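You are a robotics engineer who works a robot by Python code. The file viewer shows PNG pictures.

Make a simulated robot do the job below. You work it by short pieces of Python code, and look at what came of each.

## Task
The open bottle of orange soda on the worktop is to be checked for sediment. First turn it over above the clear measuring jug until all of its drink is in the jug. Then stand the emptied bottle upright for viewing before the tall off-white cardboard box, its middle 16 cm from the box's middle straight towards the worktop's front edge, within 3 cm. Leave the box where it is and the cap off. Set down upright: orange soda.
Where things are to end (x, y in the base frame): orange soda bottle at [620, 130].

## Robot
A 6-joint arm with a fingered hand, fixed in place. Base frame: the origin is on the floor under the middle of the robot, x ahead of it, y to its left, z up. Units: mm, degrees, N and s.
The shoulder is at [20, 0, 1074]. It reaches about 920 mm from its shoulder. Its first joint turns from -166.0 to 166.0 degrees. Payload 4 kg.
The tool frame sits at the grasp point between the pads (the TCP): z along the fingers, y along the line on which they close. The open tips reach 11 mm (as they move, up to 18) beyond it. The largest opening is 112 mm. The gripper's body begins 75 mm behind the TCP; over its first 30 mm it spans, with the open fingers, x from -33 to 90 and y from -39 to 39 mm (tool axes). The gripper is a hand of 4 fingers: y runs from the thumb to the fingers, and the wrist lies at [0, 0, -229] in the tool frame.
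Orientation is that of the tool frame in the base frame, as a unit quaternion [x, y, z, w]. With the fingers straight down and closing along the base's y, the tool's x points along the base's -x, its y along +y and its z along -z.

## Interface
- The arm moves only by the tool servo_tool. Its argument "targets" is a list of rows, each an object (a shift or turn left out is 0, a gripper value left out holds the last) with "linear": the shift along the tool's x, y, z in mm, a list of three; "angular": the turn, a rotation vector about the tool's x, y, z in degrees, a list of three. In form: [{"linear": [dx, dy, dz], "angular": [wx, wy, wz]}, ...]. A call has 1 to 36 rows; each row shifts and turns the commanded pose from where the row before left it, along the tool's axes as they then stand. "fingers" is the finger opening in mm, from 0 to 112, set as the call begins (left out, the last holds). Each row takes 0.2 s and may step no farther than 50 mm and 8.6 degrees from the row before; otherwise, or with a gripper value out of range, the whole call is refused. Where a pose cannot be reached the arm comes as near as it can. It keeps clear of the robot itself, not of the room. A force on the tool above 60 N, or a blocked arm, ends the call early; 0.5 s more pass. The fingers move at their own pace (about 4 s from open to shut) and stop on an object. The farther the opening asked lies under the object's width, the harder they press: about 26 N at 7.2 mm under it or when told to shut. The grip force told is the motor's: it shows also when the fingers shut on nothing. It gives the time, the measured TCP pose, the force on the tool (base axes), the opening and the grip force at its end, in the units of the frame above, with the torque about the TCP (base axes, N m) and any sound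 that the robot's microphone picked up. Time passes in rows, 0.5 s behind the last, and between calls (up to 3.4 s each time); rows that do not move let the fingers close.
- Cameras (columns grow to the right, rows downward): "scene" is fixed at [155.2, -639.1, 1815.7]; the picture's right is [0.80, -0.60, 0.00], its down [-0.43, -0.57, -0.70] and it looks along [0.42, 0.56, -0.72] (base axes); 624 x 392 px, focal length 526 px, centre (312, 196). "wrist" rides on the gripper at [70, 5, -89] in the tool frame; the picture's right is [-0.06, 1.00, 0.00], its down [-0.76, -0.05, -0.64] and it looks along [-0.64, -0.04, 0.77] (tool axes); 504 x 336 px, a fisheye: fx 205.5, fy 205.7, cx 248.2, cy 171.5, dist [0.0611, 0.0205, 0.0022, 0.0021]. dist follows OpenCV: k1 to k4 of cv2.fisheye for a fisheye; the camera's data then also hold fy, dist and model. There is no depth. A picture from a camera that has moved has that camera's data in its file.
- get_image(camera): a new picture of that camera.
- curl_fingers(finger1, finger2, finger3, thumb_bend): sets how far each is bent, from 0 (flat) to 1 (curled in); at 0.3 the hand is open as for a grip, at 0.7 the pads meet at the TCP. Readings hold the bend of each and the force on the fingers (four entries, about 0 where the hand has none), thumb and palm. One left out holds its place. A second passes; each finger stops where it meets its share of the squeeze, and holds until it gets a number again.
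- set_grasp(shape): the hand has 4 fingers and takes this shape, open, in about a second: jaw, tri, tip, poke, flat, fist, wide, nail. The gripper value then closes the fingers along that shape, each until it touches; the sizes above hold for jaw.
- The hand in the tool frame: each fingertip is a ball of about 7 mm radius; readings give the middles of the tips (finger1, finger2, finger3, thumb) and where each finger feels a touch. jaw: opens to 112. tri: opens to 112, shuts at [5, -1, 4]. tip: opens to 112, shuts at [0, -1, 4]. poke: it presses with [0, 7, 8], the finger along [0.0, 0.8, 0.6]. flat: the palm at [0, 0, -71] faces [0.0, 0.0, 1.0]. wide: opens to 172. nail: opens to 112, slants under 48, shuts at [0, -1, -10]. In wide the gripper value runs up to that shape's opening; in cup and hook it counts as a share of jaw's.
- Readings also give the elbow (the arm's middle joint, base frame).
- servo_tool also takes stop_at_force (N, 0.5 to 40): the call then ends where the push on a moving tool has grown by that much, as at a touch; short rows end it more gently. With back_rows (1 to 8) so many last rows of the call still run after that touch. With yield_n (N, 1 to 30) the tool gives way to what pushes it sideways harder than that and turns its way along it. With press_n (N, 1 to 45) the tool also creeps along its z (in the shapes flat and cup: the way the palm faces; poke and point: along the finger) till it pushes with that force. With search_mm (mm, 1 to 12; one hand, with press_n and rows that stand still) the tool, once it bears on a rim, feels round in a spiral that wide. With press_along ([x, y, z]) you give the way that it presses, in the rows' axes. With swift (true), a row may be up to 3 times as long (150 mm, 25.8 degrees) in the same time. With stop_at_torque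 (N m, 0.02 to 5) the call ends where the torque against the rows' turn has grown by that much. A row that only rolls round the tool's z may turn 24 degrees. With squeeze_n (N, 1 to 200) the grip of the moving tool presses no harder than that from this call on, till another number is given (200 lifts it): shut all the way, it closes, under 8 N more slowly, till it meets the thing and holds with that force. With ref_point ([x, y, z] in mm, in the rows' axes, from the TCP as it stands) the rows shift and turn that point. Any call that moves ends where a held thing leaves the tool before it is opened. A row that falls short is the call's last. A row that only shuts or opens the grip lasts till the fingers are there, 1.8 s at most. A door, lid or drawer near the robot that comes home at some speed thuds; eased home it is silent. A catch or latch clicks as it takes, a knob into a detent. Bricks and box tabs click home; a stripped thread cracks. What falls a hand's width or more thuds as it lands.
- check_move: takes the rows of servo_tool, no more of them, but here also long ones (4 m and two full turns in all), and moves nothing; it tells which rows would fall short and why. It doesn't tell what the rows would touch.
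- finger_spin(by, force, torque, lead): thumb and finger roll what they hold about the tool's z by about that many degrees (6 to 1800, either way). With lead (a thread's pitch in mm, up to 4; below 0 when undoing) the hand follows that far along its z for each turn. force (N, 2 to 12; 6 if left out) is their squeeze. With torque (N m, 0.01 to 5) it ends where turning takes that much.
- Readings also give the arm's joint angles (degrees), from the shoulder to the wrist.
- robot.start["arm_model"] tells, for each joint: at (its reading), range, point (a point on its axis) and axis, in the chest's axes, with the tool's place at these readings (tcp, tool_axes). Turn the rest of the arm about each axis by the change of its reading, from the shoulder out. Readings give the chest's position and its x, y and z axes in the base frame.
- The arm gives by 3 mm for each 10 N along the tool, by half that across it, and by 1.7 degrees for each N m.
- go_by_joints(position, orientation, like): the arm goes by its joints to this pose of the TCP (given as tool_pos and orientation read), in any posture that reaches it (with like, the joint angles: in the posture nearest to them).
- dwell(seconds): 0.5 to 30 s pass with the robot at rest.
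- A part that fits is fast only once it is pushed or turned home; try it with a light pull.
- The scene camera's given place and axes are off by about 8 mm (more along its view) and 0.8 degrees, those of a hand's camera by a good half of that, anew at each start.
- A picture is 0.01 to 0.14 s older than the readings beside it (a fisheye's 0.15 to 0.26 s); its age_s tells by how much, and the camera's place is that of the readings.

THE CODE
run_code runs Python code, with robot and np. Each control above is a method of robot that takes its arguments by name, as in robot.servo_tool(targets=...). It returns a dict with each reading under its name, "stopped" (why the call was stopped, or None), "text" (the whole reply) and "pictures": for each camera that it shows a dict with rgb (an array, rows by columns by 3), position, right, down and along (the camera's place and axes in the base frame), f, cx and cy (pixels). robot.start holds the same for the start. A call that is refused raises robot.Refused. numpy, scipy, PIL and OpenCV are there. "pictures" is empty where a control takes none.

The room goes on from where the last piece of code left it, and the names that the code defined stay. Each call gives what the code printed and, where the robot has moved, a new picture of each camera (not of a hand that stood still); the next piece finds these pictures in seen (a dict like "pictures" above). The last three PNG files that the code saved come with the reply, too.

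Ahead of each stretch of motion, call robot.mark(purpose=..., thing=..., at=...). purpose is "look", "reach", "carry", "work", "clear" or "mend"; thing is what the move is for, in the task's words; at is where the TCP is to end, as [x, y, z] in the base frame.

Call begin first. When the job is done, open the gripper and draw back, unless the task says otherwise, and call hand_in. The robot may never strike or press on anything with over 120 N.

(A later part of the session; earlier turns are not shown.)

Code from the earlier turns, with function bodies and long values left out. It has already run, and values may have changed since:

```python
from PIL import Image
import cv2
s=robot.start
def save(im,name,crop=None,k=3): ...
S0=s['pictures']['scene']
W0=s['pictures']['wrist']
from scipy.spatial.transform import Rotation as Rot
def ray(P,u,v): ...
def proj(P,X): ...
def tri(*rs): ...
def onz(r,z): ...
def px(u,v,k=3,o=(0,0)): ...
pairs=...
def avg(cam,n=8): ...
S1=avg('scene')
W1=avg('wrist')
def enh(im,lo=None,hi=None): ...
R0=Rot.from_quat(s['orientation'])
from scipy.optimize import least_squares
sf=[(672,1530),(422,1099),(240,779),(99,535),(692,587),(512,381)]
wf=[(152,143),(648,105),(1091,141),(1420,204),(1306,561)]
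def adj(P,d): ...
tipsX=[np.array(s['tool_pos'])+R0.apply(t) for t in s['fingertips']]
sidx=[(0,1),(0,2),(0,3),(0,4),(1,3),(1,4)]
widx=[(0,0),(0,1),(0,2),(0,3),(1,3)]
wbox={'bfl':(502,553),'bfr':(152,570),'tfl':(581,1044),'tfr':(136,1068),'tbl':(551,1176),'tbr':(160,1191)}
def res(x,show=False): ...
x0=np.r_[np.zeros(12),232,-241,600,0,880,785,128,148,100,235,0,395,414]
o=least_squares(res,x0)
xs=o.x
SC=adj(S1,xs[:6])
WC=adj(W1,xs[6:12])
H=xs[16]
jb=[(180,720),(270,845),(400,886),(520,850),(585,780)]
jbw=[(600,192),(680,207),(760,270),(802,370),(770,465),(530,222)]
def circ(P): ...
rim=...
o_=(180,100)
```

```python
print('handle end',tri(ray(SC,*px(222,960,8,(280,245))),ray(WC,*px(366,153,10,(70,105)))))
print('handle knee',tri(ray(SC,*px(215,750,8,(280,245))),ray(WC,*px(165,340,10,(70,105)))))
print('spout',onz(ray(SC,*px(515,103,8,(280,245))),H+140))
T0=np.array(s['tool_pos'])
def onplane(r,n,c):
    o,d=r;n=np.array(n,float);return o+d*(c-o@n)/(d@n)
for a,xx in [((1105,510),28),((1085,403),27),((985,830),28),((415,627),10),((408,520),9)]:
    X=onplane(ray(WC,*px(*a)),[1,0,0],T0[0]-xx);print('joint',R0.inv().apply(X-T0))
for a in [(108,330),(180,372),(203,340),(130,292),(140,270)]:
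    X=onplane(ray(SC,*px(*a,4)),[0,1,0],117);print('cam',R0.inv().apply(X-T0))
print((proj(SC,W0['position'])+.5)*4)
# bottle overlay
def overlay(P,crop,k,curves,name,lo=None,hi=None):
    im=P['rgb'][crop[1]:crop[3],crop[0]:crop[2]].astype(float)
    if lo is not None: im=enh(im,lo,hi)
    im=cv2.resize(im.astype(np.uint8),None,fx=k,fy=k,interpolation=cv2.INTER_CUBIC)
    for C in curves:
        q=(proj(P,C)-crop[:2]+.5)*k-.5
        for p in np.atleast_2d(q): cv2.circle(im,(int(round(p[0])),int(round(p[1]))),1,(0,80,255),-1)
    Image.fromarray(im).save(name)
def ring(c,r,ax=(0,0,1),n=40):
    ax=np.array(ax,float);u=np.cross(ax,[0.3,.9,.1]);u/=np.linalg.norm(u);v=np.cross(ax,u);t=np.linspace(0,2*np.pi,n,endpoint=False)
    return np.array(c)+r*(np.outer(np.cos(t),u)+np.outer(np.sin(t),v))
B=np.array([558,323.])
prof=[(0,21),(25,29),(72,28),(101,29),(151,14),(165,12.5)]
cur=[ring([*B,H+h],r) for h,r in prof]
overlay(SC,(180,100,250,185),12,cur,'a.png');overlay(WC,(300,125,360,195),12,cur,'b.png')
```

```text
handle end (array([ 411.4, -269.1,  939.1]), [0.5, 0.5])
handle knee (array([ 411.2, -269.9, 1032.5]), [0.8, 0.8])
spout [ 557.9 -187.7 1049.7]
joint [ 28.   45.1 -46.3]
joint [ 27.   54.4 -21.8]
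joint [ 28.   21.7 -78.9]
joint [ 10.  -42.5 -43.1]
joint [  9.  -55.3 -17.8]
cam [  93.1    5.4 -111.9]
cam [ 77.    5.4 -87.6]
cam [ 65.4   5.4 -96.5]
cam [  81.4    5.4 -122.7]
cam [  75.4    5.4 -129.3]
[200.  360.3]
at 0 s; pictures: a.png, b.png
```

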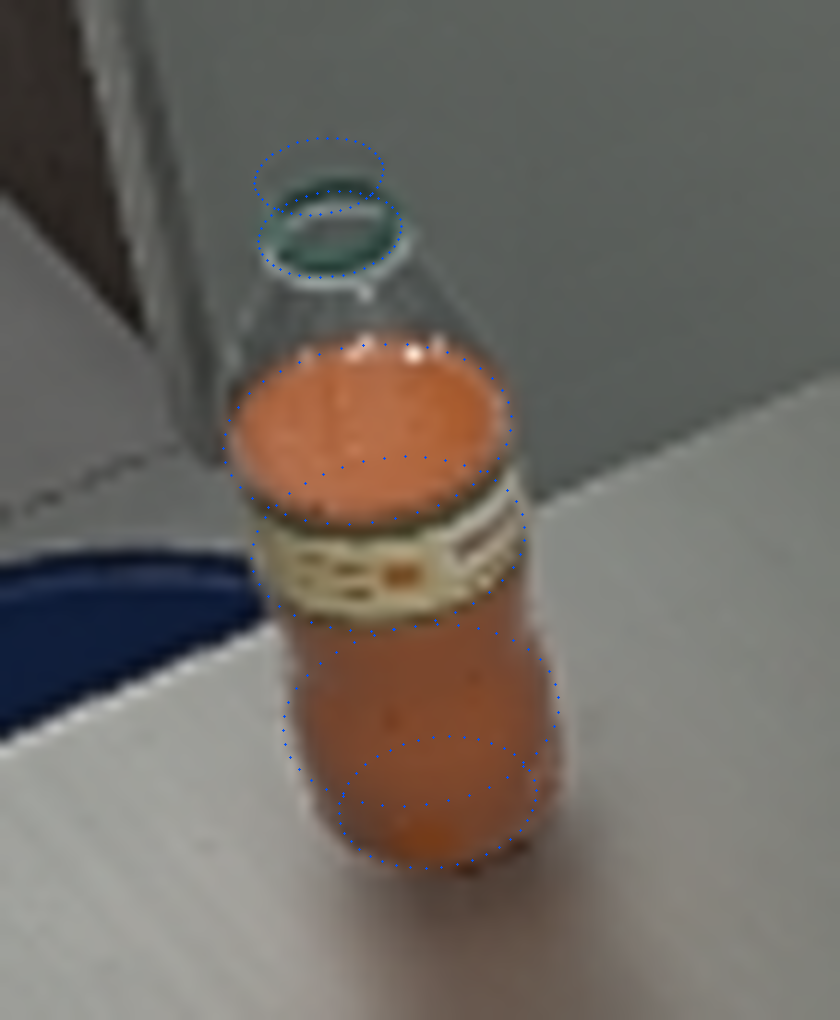

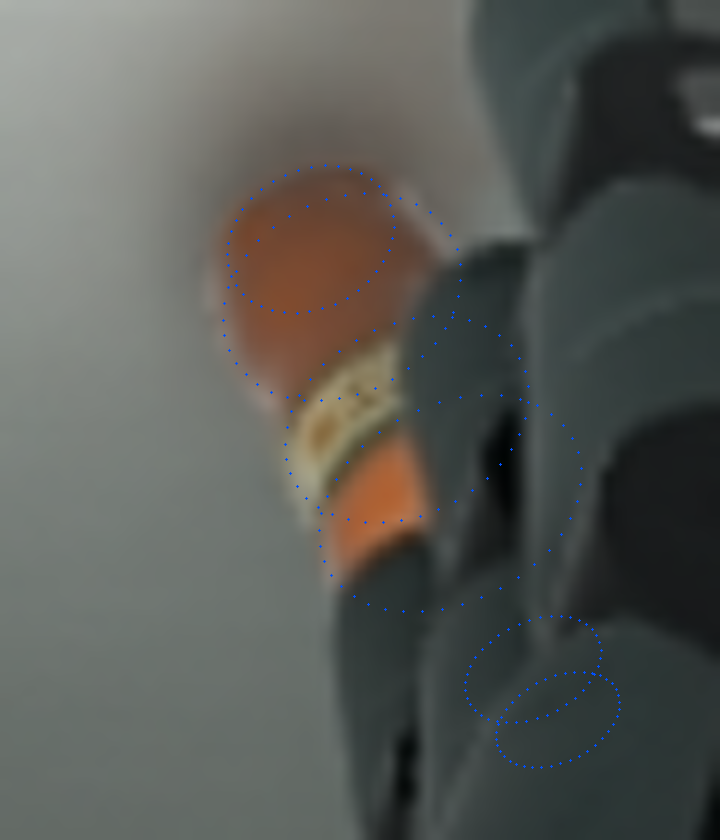

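```python
SH=np.array([20.,0]);B=np.array([559,322.]);J=np.array([495.5,-226.]);H=910.;RIM=H+140
def ori(a,p,r):
    a,p=np.radians([a,p]);z=np.array([np.cos(p)*np.cos(a),np.cos(p)*np.sin(a),-np.sin(p)]);y=np.array([-np.sin(a),np.cos(a),0])
    return Rot.from_matrix(np.c_[np.cross(y,z),y,z])*Rot.from_euler('z',r,degrees=True)
def az(X): return np.degrees(np.arctan2(X[1]-SH[1],X[0]-SH[0]))
def pose(X,p,r=0): X=np.array(X,float);return X,ori(az(X),p,r)
def rows(start,ps):
    out=[];X,R=start
    for X2,R2 in ps:
        out.append({'linear':[float(v) for v in R.inv().apply(X2-X)],'angular':[float(v) for v in (R.inv()*R2).as_rotvec(degrees=True)]});X,R=X2,R2
    return out
def ease(n): t=np.arange(1,n+1)/n;return t*t*(3-2*t)
def mx(rw): return len(rw),round(max(np.linalg.norm(r['linear']) for r in rw),1),round(max(np.linalg.norm(r['angular']) for r in rw),1)
cmd=(T0.copy(),R0)
def go(ps,**k):
    global cmd,last
    last=robot.servo_tool(targets=rows(cmd,ps),**k);cmd=ps[-1];print(last['text']);print('cmd',cmd[0],'rot err',(cmd[1].inv()*Rot.from_quat(last['orientation'])).as_rotvec(degrees=True));return last
am=s['arm_model']
def fk(q):
    R=Rot.identity();t=np.zeros(3);pts=[]
    for i in range(7):
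        p=np.array(am['point'][i]);pts.append(R.apply(p)+t+[0,0,1073.8])
        if i==2: continue
        Ri=Rot.from_rotvec(np.array(am['axis'][i])*np.radians(q[i]-am['at'][i]))
        t=t+R.apply(p-Ri.apply(p));R=R*Ri
    return R.apply(am['tcp'])+t+[0,0,1073.8],R*Rot.from_matrix(np.array(am['tool_axes']).T),pts
def ik(P,q0):
    def f(q):
        X,R,_=fk(q);return np.r_[X-P[0],5*(R.inv()*P[1]).as_rotvec(degrees=True),.02*(q-q0),.2*q[4]]
    return least_squares(f,q0).x
GP=22
u=(B-SH)/np.linalg.norm(B-SH)
pre=np.r_[B-85*u,H+83+22]
P1=[pose(T0+(pre-T0)*t,90+(GP-90)*t,az(T0)*(1-t)) for t in ease(14)]
print(mx(rows(cmd,P1)))
q=np.array(am['at'])
for P in P1:
    q=ik(P,q);print(P[0],q)
gr=pose(np.r_[B+4*u,H+83],GP)
test=P1+[gr,pose([560,250,1100],GP),pose([540,-120,1100],GP,40),pose([550,-130,1100],15,90),pose([545,-170,1140],8,130),pose([520,-235,1160],-5,180),pose([550,-130,1130],15,90),pose([600,60,1080],GP),pose([624,131,993],GP)]
for P in test[14:]:
    q=ik(P,q);print(P[0],q,fk(q)[2][4])
print(robot.check_move(targets=rows(cmd,test))['text'])
```

```text
(14, np.float64(39.5), np.float64(7.9))
[ 310.9  114.  1290.5] [-21.4  -4.    0.   90.6  -0.   92.5 -69.1]
[ 318.1  120.8 1279.1] [-22.1  -4.6  -0.   93.4  -0.   87.4 -70. ]
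[ 329.3  131.3 1261.6] [-23.   -5.3  -0.   97.8  -0.   79.5 -71.3]
[ 343.5  144.7 1239.2] [-24.1  -5.9  -0.  103.4  -0.   69.  -73. ]
[ 360.1  160.2 1213.1] [-25.2  -6.   -0.  109.8  -0.   56.4 -75. ]
[ 378.3  177.3 1184.6] [-26.3  -5.1  -0.  116.5  -0.   41.9 -77.2]
[ 397.2  195.  1154.8] [-27.3  -2.9  -0.  123.1  -0.   25.9 -79.4]
[ 416.1  212.8 1125. ] [-28.2   0.9  -0.  128.9  -0.    8.9 -81.7]
[ 434.2  229.8 1096.5] [-29.    6.4  -0.  133.5  -0.   -8.1 -83.8]
[ 450.8  245.3 1070.4] [-29.7  13.1  -0.  136.4  -0.  -23.9 -85.8]
[ 465.   258.7 1048. ] [-30.2  19.8  -0.  137.6  -0.  -37.4 -87.5]
[ 476.2  269.2 1030.5] [-30.5  25.6  -0.  137.7  -0.  -47.5 -88.8]
[ 483.4  276.  1019.1] [-30.8  29.5  -0.  137.3  -0.  -53.8 -89.7]
[ 486.   278.4 1015. ] [-30.8  30.9  -0.  137.1  -0.  -56.  -90. ]
[562.4 324.1 993. ] [-30.9  40.   -0.  119.3  -0.  -47.3 -90. ] [ 356.8  201.2 1151.3]
[ 560.  250. 1100.] [-24.8  23.   -0.  123.6  -0.  -34.6 -90. ] [ 328.8  143.  1250.5]
[ 540. -120. 1100.] [ 13.   16.8  -0.  135.4  -0.  -40.2 -50. ] [ 298.1  -64.2 1254.3]
[ 550. -130. 1100.] [ 13.8  21.   -0.  136.3  -0.  -52.3   0. ] [ 306.4  -70.2 1230.8]
[ 545. -170. 1140.] [ 17.9  19.2  -0.  135.5   0.  -56.7  40. ] [ 298.   -90.  1242.1]
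[ 520. -235. 1160.] [ 25.3  24.   -0.  137.2  -0.4 -76.2  89.6] [ 290.9 -127.9 1213.6]
[ 550. -130. 1130.] [ 13.8  16.6  -0.  134.6   0.  -46.2   0. ] [ 299.1  -68.3 1257.2]
[ 600.   60. 1080.] [ -5.9  24.3  -0.  127.1  -0.  -39.4 -90. ] [ 352.1   34.4 1233.8]
[624. 131. 993.] [-12.2  39.   -0.  122.2  -0.  -49.2 -90. ] [ 392.3   80.7 1152.2]
every row is in reach
fingertips at the last pose, as now bent (base frame): [[608.0, 191.0, 974.0], [615.0, 192.0, 991.0], [622.0, 194.0, 1009.0], [640.0, 69.0, 992.0]]
at 0 s; pictures: scene, wrist
```

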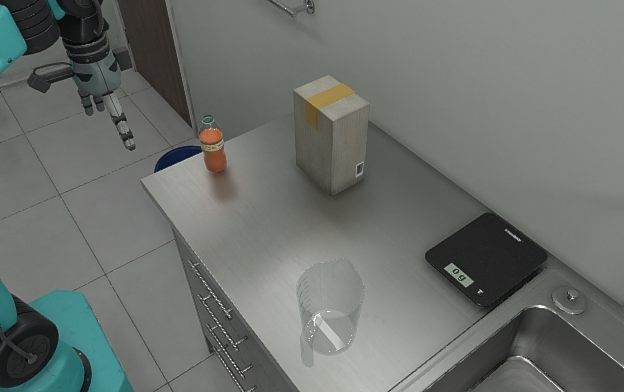

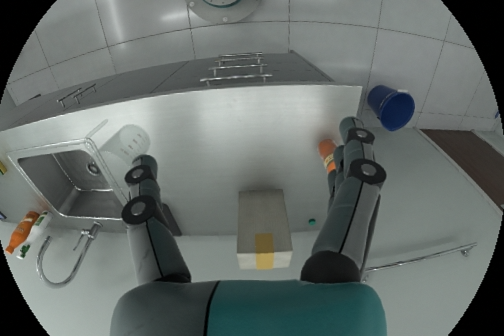

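```python
robot.mark(purpose='reach',thing='orange soda bottle',at=[float(v) for v in gr[0]])
r1=go(P1)
S2=avg('scene');W2=avg('wrist')
dW=xs[6:12].copy();dWt=np.r_[R0.inv().apply(dW[:3]),R0.inv().apply(dW[3:])]
def wadj(P,r,d=None):
    d=dWt if d is None else d
    R=Rot.from_quat(r['orientation']);return adj(P,np.r_[R.apply(d[:3]),R.apply(d[3:])])
cur=[ring([*B,H+h],r) for h,r in prof]
def tips(r): return np.array(r['tool_pos'])+Rot.from_quat(r['orientation']).apply(r['fingertips'])
overlay(wadj(W2,r1),(0,0,504,336),3,cur+[tips(r1)],'a.png');overlay(adj(S2,xs[:6]),(60,60,260,220),6,cur+[tips(r1)],'b.png')
```

```text
time_s: 3.3
tool_pos: [484.1, 278.5, 1015.4]
orientation: [-0.219, 0.799, 0.149, 0.54]
force: [0.1, -0.6, -0.2]
ft_torque: [0.04, 0.0, 0.0]
grip_width: 112.1
finger_force: 0.1
shape: jaw
bend: [0.3, 0.3, 0.3, 0.3]
finger forces: [0.1, 0.0, 0.0, 0.0, 0.1, 0.0]
fingertips: [[19.5, 62.6, 5.0], [-0.4, 61.9, 4.3], [-18.8, 62.2, 5.0], [0.3, -64.5, 2.5]]
joint angles: [-31.0, 30.9, 0.0, 137.3, 0.3, -56.3, -89.6]
elbow: [217.8, 120.0, 1389.2]
joints allow a turn about the tool's z of: [260.0, -80.0]
chest position: [0.1, -0.3, 1073.1]
chest axes: [[1.0, 0.0, 0.0], [0.0, 1.0, 0.0], [0.0, 0.0, 1.0]]
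cmd [ 486.   278.4 1015. ] rot err [ 0.1 -0.1  0.1]
at 3 s; pictures: scene, wrist, a.png, b.png
```

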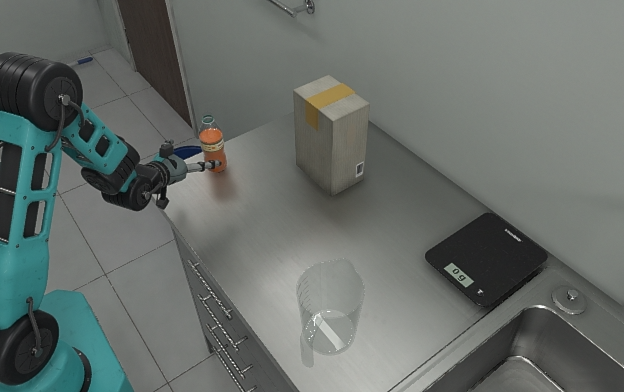

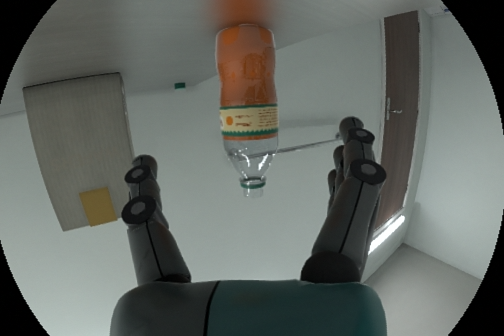

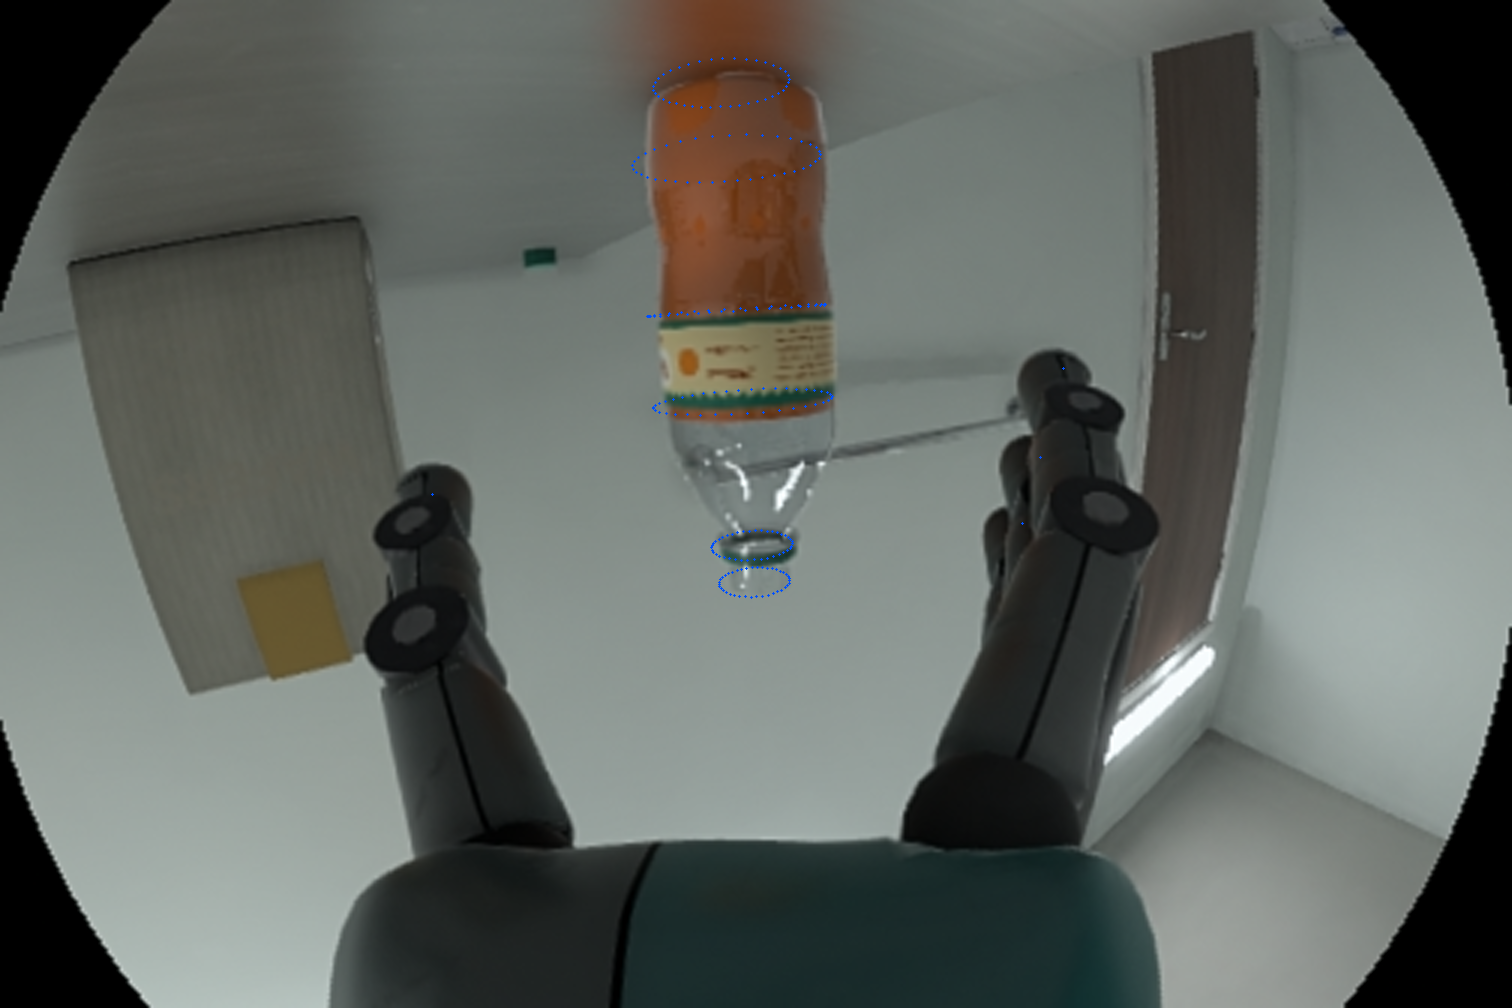

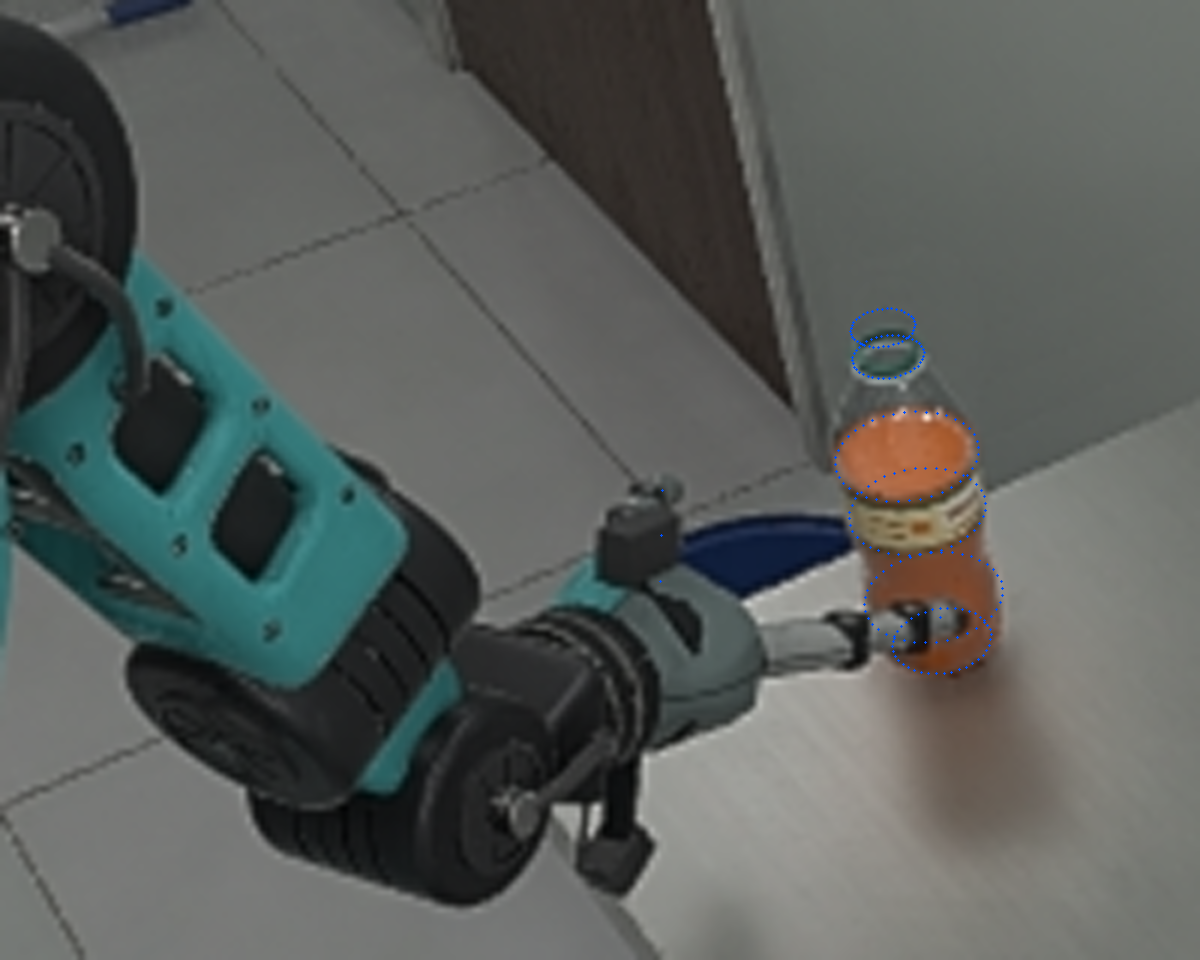

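```python
W2c=wadj(W2,r1);S2c=adj(S2,xs[:6])
for Wx in (W2c,W2):
    print('ring',tri(ray(SC,*px(337,228,12,o_)),ray(Wx,*px(759,551))))
    print('logo',tri(ray(SC,*px(403,575,12,o_)),ray(WC,*px(855,327,8,(220,120))),ray(Wx,*px(688,362))))
    for n,a in {'bfl':(358,217),'bfr':(69,265),'tfr':(191,694)}.items():
        print(n,tri(ray(SC,*px(*pairs[n][0])),ray(Wx,*px(*a))))
n3=np.r_[u,0]
for l,r_ in [((660,88),(805,80)),((646,130),(826,122)),((648,180),(827,172)),((659,250),(824,242)),((659,325),(833,314)),((665,405),(835,397)),((671,445),(834,436)),((690,485),(822,477)),((727,533),(788,530)),((727,588),(792,584))]:
    a=onplane(ray(W2c,*px(*l)),n3,u@B);b=onplane(ray(W2c,*px(*r_)),n3,u@B);print((a+b)/2,np.linalg.norm(a-b))
R1=Rot.from_quat(r1['orientation'])
for a in [(455,200),(503,186),(527,268),(485,283)]:
    X=onplane(ray(SC,*px(*a,4)),[0,1,0],112);print('blk',R0.inv().apply(X-T0))
yv=R1.apply([0,1,0])
for a in [(598,540),(615,500),(665,498),(680,560),(630,585)]:
    X=onplane(ray(SC,*px(*a,6,(60,60))),yv,yv@r1['tool_pos']);print('blk',R1.inv().apply(X-r1['tool_pos']))
```

```text
ring (array([ 558.5,  323. , 1062.8]), [1.5, 1.5])
logo (array([548.4, 297.8, 995.5]), [1.2, 0.4, 1.5])
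bfl (array([726.2, 204.4, 911.4]), [1.4, 1.4])
bfr (array([729.1,  58.6, 911. ]), [1.2, 1.2])
tfr (array([ 726.7,   58.3, 1137.3]), [2.1, 2.1])
ring (array([ 560.2,  322.5, 1061. ]), [0.7, 0.7])
logo (array([549.2, 297.2, 994.6]), [0.1, 0.6, 0.6])
bfl (array([725.6, 203.1, 911.4]), [0.5, 0.5])
bfr (array([728.9,  58.4, 911. ]), [1.0, 1.0])
tfr (array([ 727.9,   59.3, 1135.4]), [1.4, 1.4])
[557.2 325.  909.6] 45.0823716415489
[557.1 325.1 923.2] 55.970385631516216
[557.4 324.6 939.4] 55.736270421542365
[557.5 324.5 961.8] 51.70224269345924
[557.6 324.4 985.1] 55.363615711997646
[ 557.7  324.1 1011.4] 55.351933402474465
[ 557.7  324.1 1024.6] 53.88702874451618
[ 557.6  324.4 1038.5] 44.37635816892623
[ 557.8  324.  1056.4] 20.98876210207692
[ 558.   323.6 1077. ] 23.14717108108812
blk [ -35.1    0.4 -119.7]
blk [ -53.8    0.4 -118.9]
blk [-53.9   0.4 -83.6]
blk [-36.6   0.4 -83.5]
blk [ -52.    -0.  -123.9]
blk [ -64.    -0.  -114.4]
blk [-56.4  -0.  -84.6]
blk [-29.6  -0.  -74.4]
blk [ -29.3   -0.  -104.8]
at 3 s; pictures: none, as the robot has not moved
```

```python
B=np.array([559.5,323.5]);u=(B-SH)/np.linalg.norm(B-SH);GH=87
G=np.r_[B+5*u,H+GH-2]
robot.mark(purpose='reach',thing='orange soda bottle',at=[float(v) for v in G])
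X0=cmd[0].copy()
r2=go([pose(X0+(G-X0)*t,GP) for t in ease(6)],fingers=82)
S3=avg('scene');W3=avg('wrist')
cur=[ring([*B,H+h],r) for h,r in [(0,22),(25,28),(75,28),(101,28),(151,14),(166,12)]]
overlay(W3,(0,0,504,336),3,cur+[tips(r2)],'a.png');overlay(adj(S3,xs[:6]),(120,80,280,220),7,cur+[tips(r2)],'b.png')
```

```text
time_s: 5.0
tool_pos: [563.6, 325.7, 995.5]
orientation: [-0.219, 0.799, 0.149, 0.54]
force: [-0.1, 0.8, -0.2]
ft_torque: [0.0, 0.01, 0.02]
grip_width: 78.4
finger_force: 0.0
shape: jaw
bend: [0.42, 0.42, 0.42, 0.42]
finger forces: [0.0, 0.0, 0.1, 0.1, 0.1, 0.1]
fingertips: [[18.2, 45.7, 5.4], [0.1, 45.4, 4.7], [-19.4, 44.7, 5.1], [0.2, -45.8, 4.1]]
joint angles: [-31.0, 39.9, 0.0, 118.9, 0.2, -46.8, -89.7]
elbow: [260.6, 143.6, 1347.1]
joints allow a turn about the tool's z of: [260.0, -80.0]
chest position: [0.2, -0.3, 1073.1]
chest axes: [[1.0, 0.0, 0.0], [0.0, 1.0, 0.0], [0.0, 0.0, 1.0]]
cmd [563.8 326.1 995. ] rot err [ 0.2 -0.1  0.2]
at 5 s; pictures: scene, wrist, a.png, b.png
```

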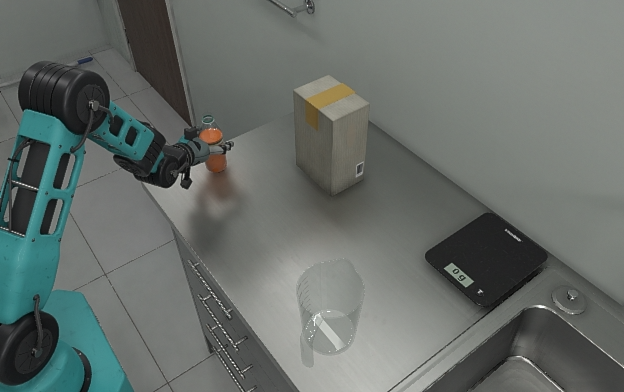

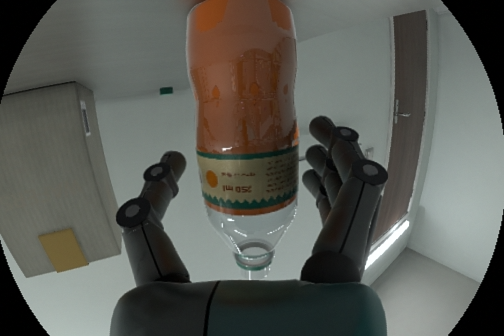

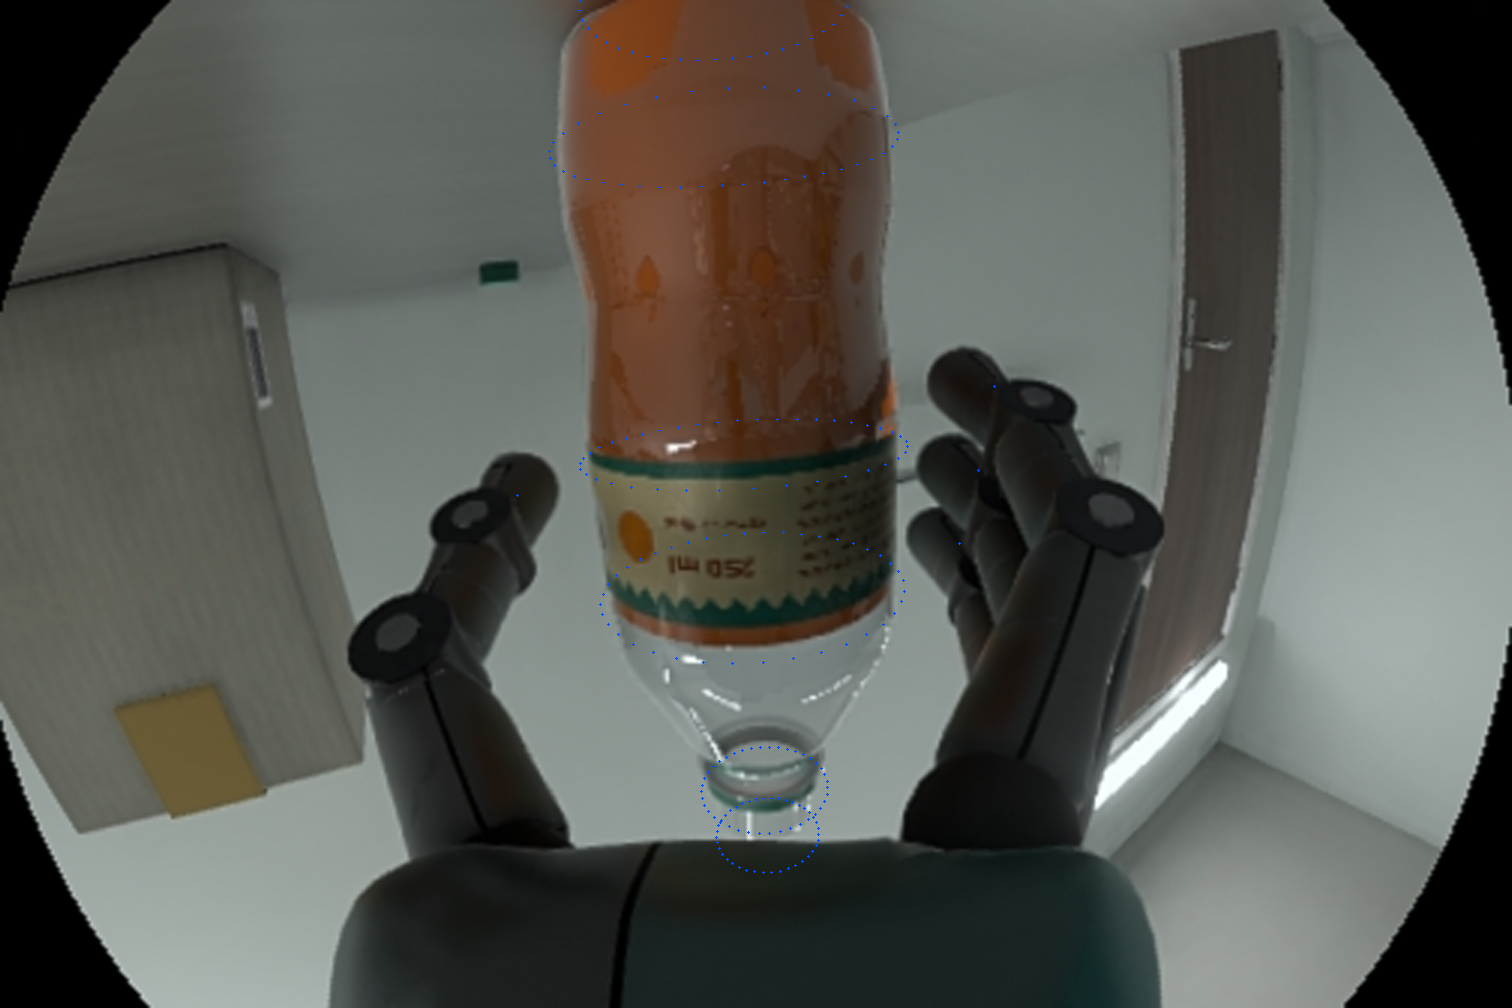

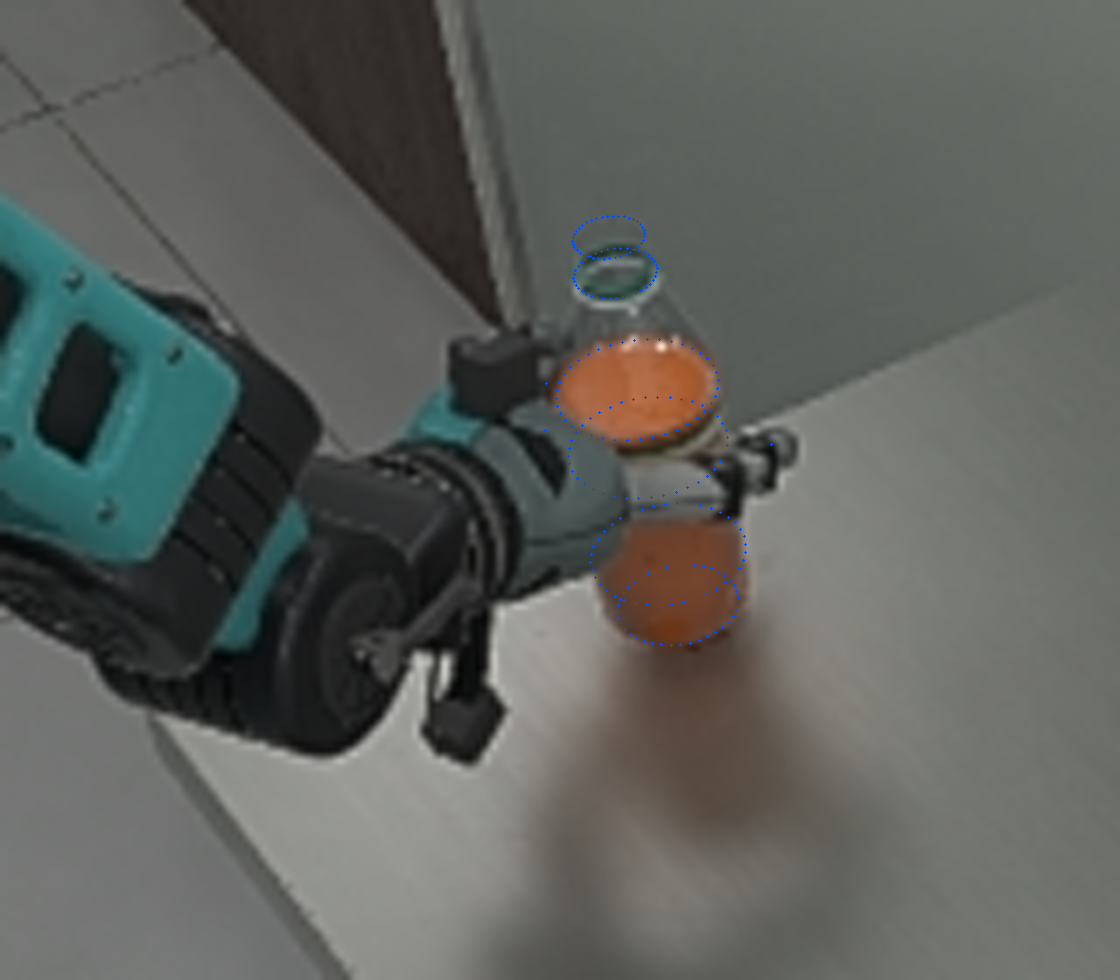

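```python
r3=go([cmd],fingers=0,squeeze_n=16)
S4=avg('scene');W4=avg('wrist')
overlay(W4,(0,0,504,336),3,cur+[tips(r3)],'a.png');overlay(adj(S4,xs[:6]),(120,80,280,220),7,cur+[tips(r3)],'b.png')
print(robot.get_image(camera='wrist')['text'])
```

```text
time_s: 7.2
tool_pos: [563.3, 325.7, 995.3]
orientation: [-0.219, 0.799, 0.149, 0.54]
force: [1.1, -0.3, -0.1]
mean force: [0.04, 0.11, 0.01]
ft_torque: [-0.04, 0.01, 0.02]
grip_width: 46.8
finger_force: 15.4
shape: jaw
bend: [0.53, 0.52, 0.55, 0.53]
finger forces: [4.9, 3.3, 5.1, 0.0, 13.9, 0.0]
fingertips: [[19.7, 31.4, 3.2], [0.0, 30.8, 4.0], [-19.7, 26.9, 3.8], [0.0, -31.5, 2.9]]
touch: [[19.3, 25.3, 4.7], [0.6, 27.3, 2.4], [-18.4, 23.1, 1.7], [-0.4, -25.6, 1.9]]
joint angles: [-31.0, 39.9, 0.0, 118.9, 0.2, -46.8, -89.7]
elbow: [260.6, 143.6, 1347.1]
joints allow a turn about the tool's z of: [260.0, -80.0]
chest position: [0.1, -0.3, 1073.1]
chest axes: [[1.0, 0.0, 0.0], [0.0, 1.0, 0.0], [0.0, 0.0, 1.0]]
cmd [563.8 326.1 995. ] rot err [ 0.2 -0.1  0.2]
taken
at 7 s; pictures: scene, wrist, a.png, b.png
```

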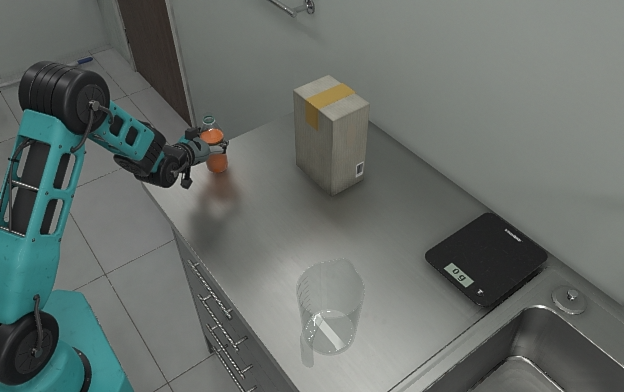

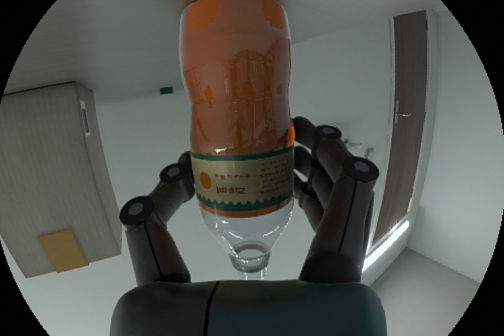

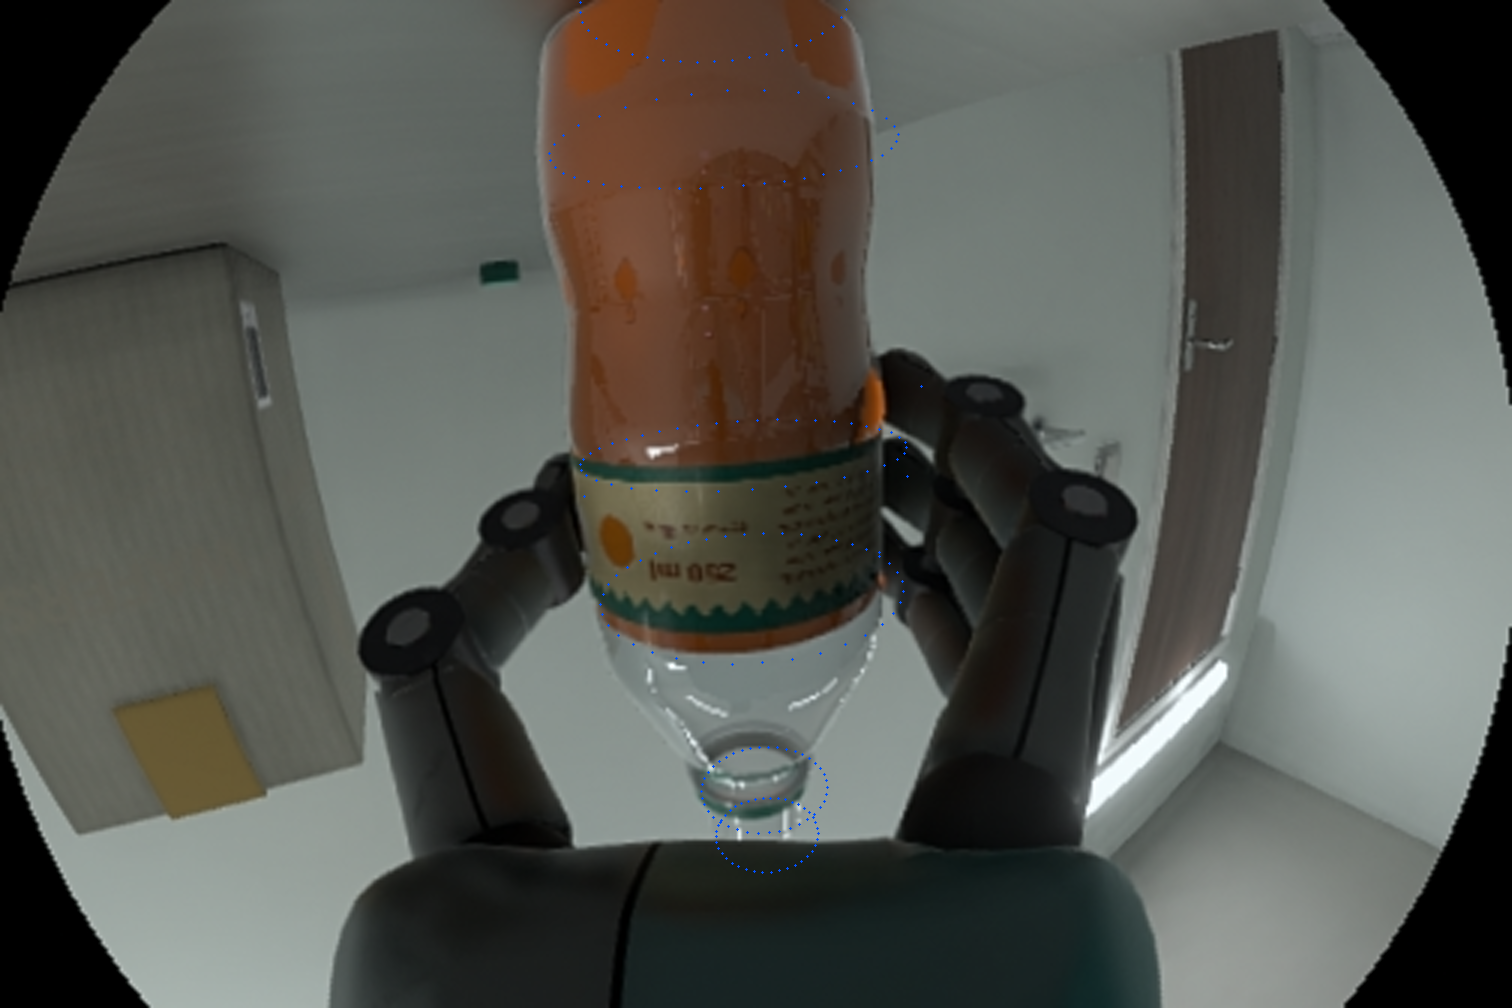

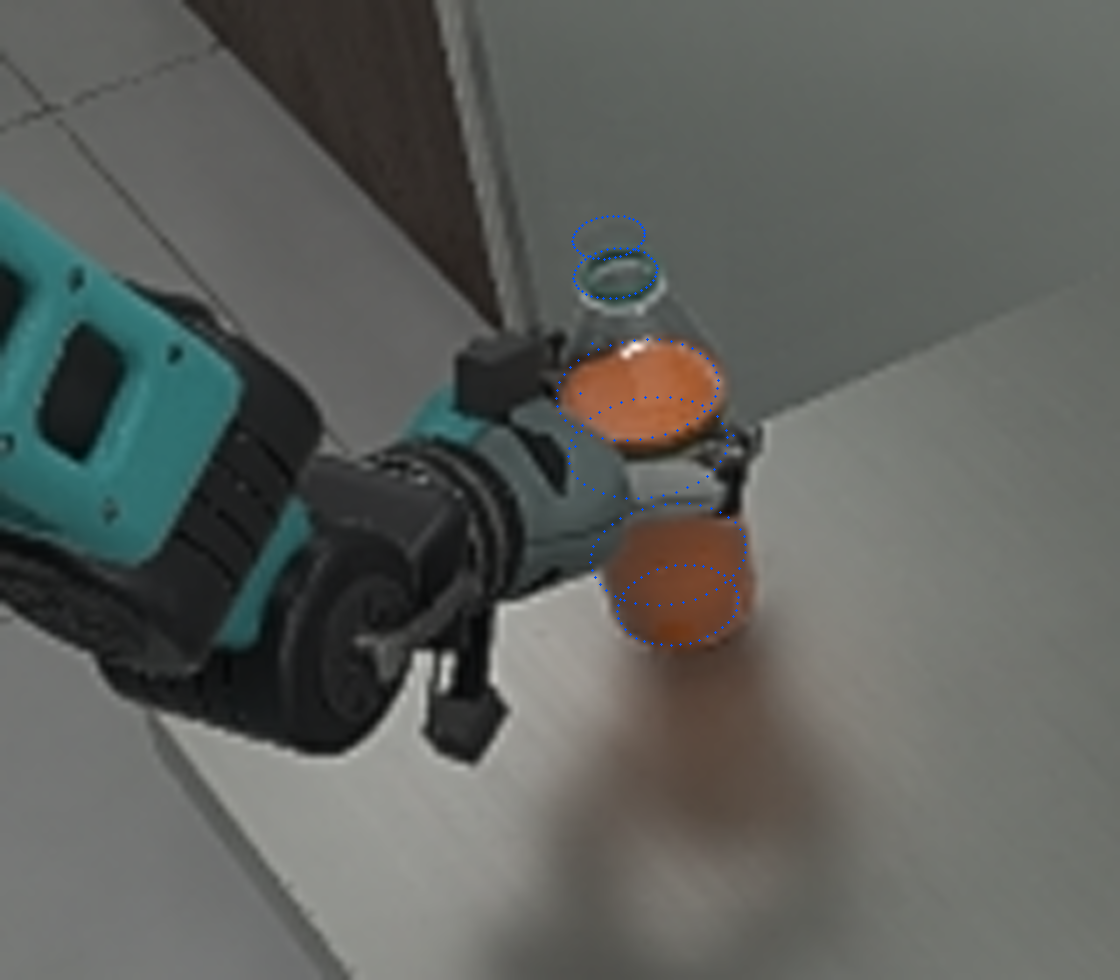

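```python
from scipy.interpolate import PchipInterpolator as PC
Gc=cmd
Bn=np.array([561,322.]);base_t=Gc[1].inv().apply(np.r_[Bn,H]-Gc[0]);ax_t=Gc[1].inv().apply([0,0,1]);M_t=base_t+166*ax_t
print(base_t,ax_t,M_t)
hh=[0,12,30,52,75,108,118,130,147,166];rr=[22,27.5,27.5,25.5,27.5,27.5,26,21,10.5,10.5]
g=np.mgrid[-28:28:1.5,-28:28:1.5,0.75:166:1.5].reshape(3,-1).T;g=g[np.hypot(g[:,0],g[:,1])<np.interp(g[:,2],hh,rr)];dv=1.5**3/1000
print('vol',(g[:,2]<103).sum()*dv,len(g)*dv)
for t in (50,55,60,65,70,75,80,85,90,95,100,110,120):
    a=np.radians(t);print(t,round(((g[:,2]*np.cos(a)-g[:,0]*np.sin(a))<166*np.cos(a)-10.5*np.sin(a)).sum()*dv),end='; ')
kr=[0,30,55,70,90,120,150,180]
fp=PC(kr,[22,22,22,21,18,10,2,-6]);fd=PC(kr,[155,92,40,22,20,13,6,2]);fz=PC(kr,[1122,1118,1110,1101,1088,1080,1076,1074])
dirv=np.array([np.cos(np.radians(55)),np.sin(np.radians(55))])
def pourpose(r):
    M=np.r_[J+float(fd(r))*dirv,float(fz(r))];X=M.copy()
    for i in range(25): X=M-ori(az(X),float(fp(r)),r).apply(M_t)
    return pose(X,float(fp(r)),r)
t=np.radians(np.arange(0,360,4));sp=14*np.exp(-((np.degrees(t)-30)/16)**2)
jug=np.vstack([np.c_[J[0]+(51+9*f+sp*f**3)*np.cos(t),J[1]+(51+9*f+sp*f**3)*np.sin(t),0*t+H+140*f] for f in np.linspace(0,1,20)]+[np.linspace([442,-254,1045],[405,-272,1045],8)])
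def clear(P):
    q=P[1].inv().apply(jug-P[0])
    box=lambda lo,hi:np.linalg.norm(np.maximum(0,np.maximum(lo-q,q-hi)),axis=1).min()
    h=(q-base_t)@ax_t;rad=np.linalg.norm(q-base_t-np.outer(h,ax_t),axis=1)
    hs=np.arange(0,167,2.);rs=np.maximum(np.interp(hs,hh,rr)+1,14)
    b=np.hypot(h[:,None]-hs,np.maximum(0,rad[:,None]-rs)).min()
    return np.array([b,box([-11,-62,-80],[11,-20,11]),box([-33,-39,-200],[33,39,-68]),box([-62,-18,-125],[-30,18,-78]),box([30,-20,-130],[95,25,-72])])
print()
for r in range(0,181,10):
    P=pourpose(r);a=P[1].apply(ax_t);print(r,P[0],'tilt',round(np.degrees(np.arccos(a[2]))),'dir',round(np.degrees(np.arctan2(-a[1],-a[0]))),clear(P))
```

```text
[80.5 -2.1 27.7] [-0.9 -0.  -0.4] [-73.4  -2.1 -34.5]
vol 232.122375 306.628875
50 302; 55 298; 60 293; 65 283; 70 268; 75 243; 80 195; 85 135; 90 76; 95 26; 100 6; 110 0; 120 0; 
0 [ 589.2  -97.8 1041. ] tilt 0 dir 161 [61.2 21.1 43.2 80.5 63. ]
10 [ 579.9 -102.7 1041.6] tilt 9 dir 78 [51.2 15.8 39.7 70.2 64.1]
20 [ 571.8 -108.2 1043.6] tilt 19 dir 75 [41.   8.5 34.7 61.6 65.5]
30 [ 564.6 -114.7 1047.1] tilt 28 dir 72 [30.6  4.4 29.5 54.7 66.5]
40 [ 557.6 -123.9 1051.7] tilt 37 dir 69 [18.9  0.5 24.5 49.  65.1]
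50 [ 551.8 -134.1 1056.8] tilt 46 dir 66 [ 8.5  0.  20.9 45.  62.7]
60 [ 549.1 -142.1 1062.1] tilt 55 dir 63 [ 2.8  0.  19.1 42.9 61.8]
70 [ 549.8 -147.2 1067. ] tilt 65 dir 59 [ 1.2  1.  17.2 40.3 63. ]
80 [ 554.5 -146.5 1072.2] tilt 74 dir 57 [ 3.5 12.7 15.6 38.5 69. ]
90 [ 558.6 -147.6 1079.3] tilt 83 dir 54 [ 6.2 21.3 16.5 36.3 74.5]
100 [ 561.2 -152.  1089.5] tilt 93 dir 50 [11.  26.1 19.5 34.5 79.6]
110 [ 561.7 -158.9 1100.7] tilt 103 dir 47 [17.  30.  23.  32.3 84.6]
120 [ 560.3 -167.7 1111.9] tilt 113 dir 44 [24.  34.4 27.5 31.  90.2]
130 [ 557.2 -178.  1122.3] tilt 123 dir 39 [31.3 40.1 32.5 30.3 96.4]
140 [ 552.2 -189.5 1131.6] tilt 133 dir 35 [ 38.7  47.4  38.1  29.9 103. ]
150 [ 545.7 -201.6 1139.4] tilt 142 dir 28 [ 45.8  56.4  44.1  29.9 109.8]
160 [ 538.  -213.8 1145.3] tilt 151 dir 19 [ 47.2  66.9  50.2  29.8 116. ]
170 [ 529.2 -226.  1149. ] tilt 159 dir 3 [ 48.6  76.   55.5  29.6 120.4]
180 [ 519.8 -237.7 1150.6] tilt 164 dir -25 [ 49.8  81.3  58.   29.  121. ]
at 7 s; pictures: none, as the robot has not moved
```

```python
kr=[0,30,55,70,80,90,120,150,180]
fp=PC(kr,[22,22,22,21,20,18,10,1,-8]);fd=PC(kr,[160,95,42,23,18,17,12,6,2]);fz=PC(kr,[1150,1149,1135,1119,1108,1098,1083,1077,1075])
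dirv=np.array([np.cos(np.radians(62)),np.sin(np.radians(62))])
for r in range(0,181,10):
    P=pourpose(r);print(r,P[0],clear(P))
E=pourpose(0)[0];X0=cmd[0].copy()
def bez(C,ts):
    C=np.array(C,float);tt=np.linspace(0,1,400)[:,None]
    Q=(1-tt)**3*C[0]+3*(1-tt)**2*tt*C[1]+3*(1-tt)*tt**2*C[2]+tt**3*C[3]
    L=np.r_[0,np.cumsum(np.linalg.norm(np.diff(Q,axis=0),axis=1))]
    return np.stack([np.interp(np.array(ts)*L[-1],L,Q[:,i]) for i in range(3)],1)
P2=[pose(X,GP) for X in bez([X0,X0+[0,0,110],E+[0,220,0],E],ease(18))]
print(mx(rows(cmd,P2)),[p[0] for p in P2[:4]])
robot.mark(purpose='carry',thing='orange soda bottle',at=[float(v) for v in E])
r4=go(P2)
S5=avg('scene');W5=avg('wrist')
def bcur(r):
    R=Rot.from_quat(r['orientation']);return [ring(r['tool_pos']+R.apply(base_t+h*ax_t),q,R.apply(ax_t)) for h,q in [(0,22),(25,28),(75,28),(101,28),(151,14),(166,12)]]
jc=[ring([*J,RIM],59.5,n=80),ring([*J,H],51.5,n=80)]
overlay(W5,(0,0,504,336),3,bcur(r4)+jc,'a.png');overlay(adj(S5,xs[:6]),(220,150,420,380),5,bcur(r4)+jc+[tips(r4)],'b.png')
```

```text
0 [ 575.4  -83.4 1069. ] [ 70.9  39.8  57.  106.8  75.5]
10 [ 567.7  -90.2 1070.2] [64.  29.8 57.  97.5 76.4]
20 [ 561.3  -97.7 1073.3] [56.  23.5 56.1 90.2 77. ]
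30 [ 556.  -106.  1078.1] [48.1 16.1 54.5 84.9 77.7]
40 [ 551.1 -116.9 1081.8] [38.6  6.9 50.9 78.9 76.4]
50 [ 547.5 -128.8 1083.6] [29.   0.  45.7 72.  73.8]
60 [ 546.4 -138.  1085.1] [22.9  0.  41.3 66.1 72.7]
70 [ 547.8 -144.8 1085. ] [17.7  1.9 34.9 58.5 71.9]
80 [ 551.1 -147.8 1086.1] [15.2  9.6 29.4 52.6 74.3]
90 [ 555.4 -149.2 1089.3] [15.1 19.  25.1 46.3 78.3]
100 [ 558.3 -153.2 1096.6] [17.5 25.4 25.2 41.  82.9]
110 [ 559.4 -159.5 1105.3] [21.3 30.2 27.  36.4 87.4]
120 [ 558.6 -167.8 1114.9] [26.9 35.2 30.2 33.7 92.5]
130 [ 555.7 -177.7 1124.5] [33.5 41.2 34.5 31.9 98.1]
140 [ 550.7 -189.  1133.4] [ 40.1  48.7  39.2  30.6 104.1]
150 [ 544.1 -200.8 1141. ] [ 46.3  57.9  44.7  29.9 110.3]
160 [ 536.1 -212.8 1146.9] [ 47.5  67.8  50.3  29.4 116.1]
170 [ 526.9 -224.8 1150.7] [ 48.9  76.1  55.   28.7 119.7]
180 [ 517.2 -236.4 1152.5] [ 50.5  80.5  56.8  27.8 119.8]
(18, np.float64(37.3), np.float64(3.7)) [array([563.8, 326. , 999. ]), array([ 563.9,  324.7, 1010.3]), array([ 564.2,  318.9, 1027.2]), array([ 565. ,  304.2, 1045.3])]
time_s: 11.3
tool_pos: [575.6, -82.8, 1070.2]
orientation: [0.061, 0.826, -0.04, 0.559]
force: [0.9, -0.2, -2.4]
ft_torque: [0.0, -0.04, 0.0]
grip_width: 46.1
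finger_force: 15.8
shape: jaw
bend: [0.53, 0.53, 0.56, 0.53]
finger forces: [5.3, 3.4, 5.4, 0.0, 14.9, 0.0]
fingertips: [[19.7, 31.4, 3.2], [0.0, 30.8, 4.0], [-19.7, 26.9, 3.8], [0.0, -31.5, 2.9]]
touch: [[18.6, 26.8, 5.1], [0.9, 26.4, 2.2], [-19.3, 23.3, 2.0], [-0.5, -26.1, 1.8]]
joint angles: [8.5, 23.8, 0.0, 131.8, 0.0, -43.8, -89.9]
elbow: [210.7, -29.5, 1414.6]
joints allow a turn about the tool's z of: [260.0, -80.0]
chest position: [0.1, -0.3, 1073.1]
chest axes: [[1.0, 0.0, 0.0], [0.0, 1.0, 0.0], [0.0, 0.0, 1.0]]
cmd [ 575.4  -83.4 1069. ] rot err [-0.2 -0.2  0. ]
at 11 s; pictures: scene, wrist, a.png, b.png
```

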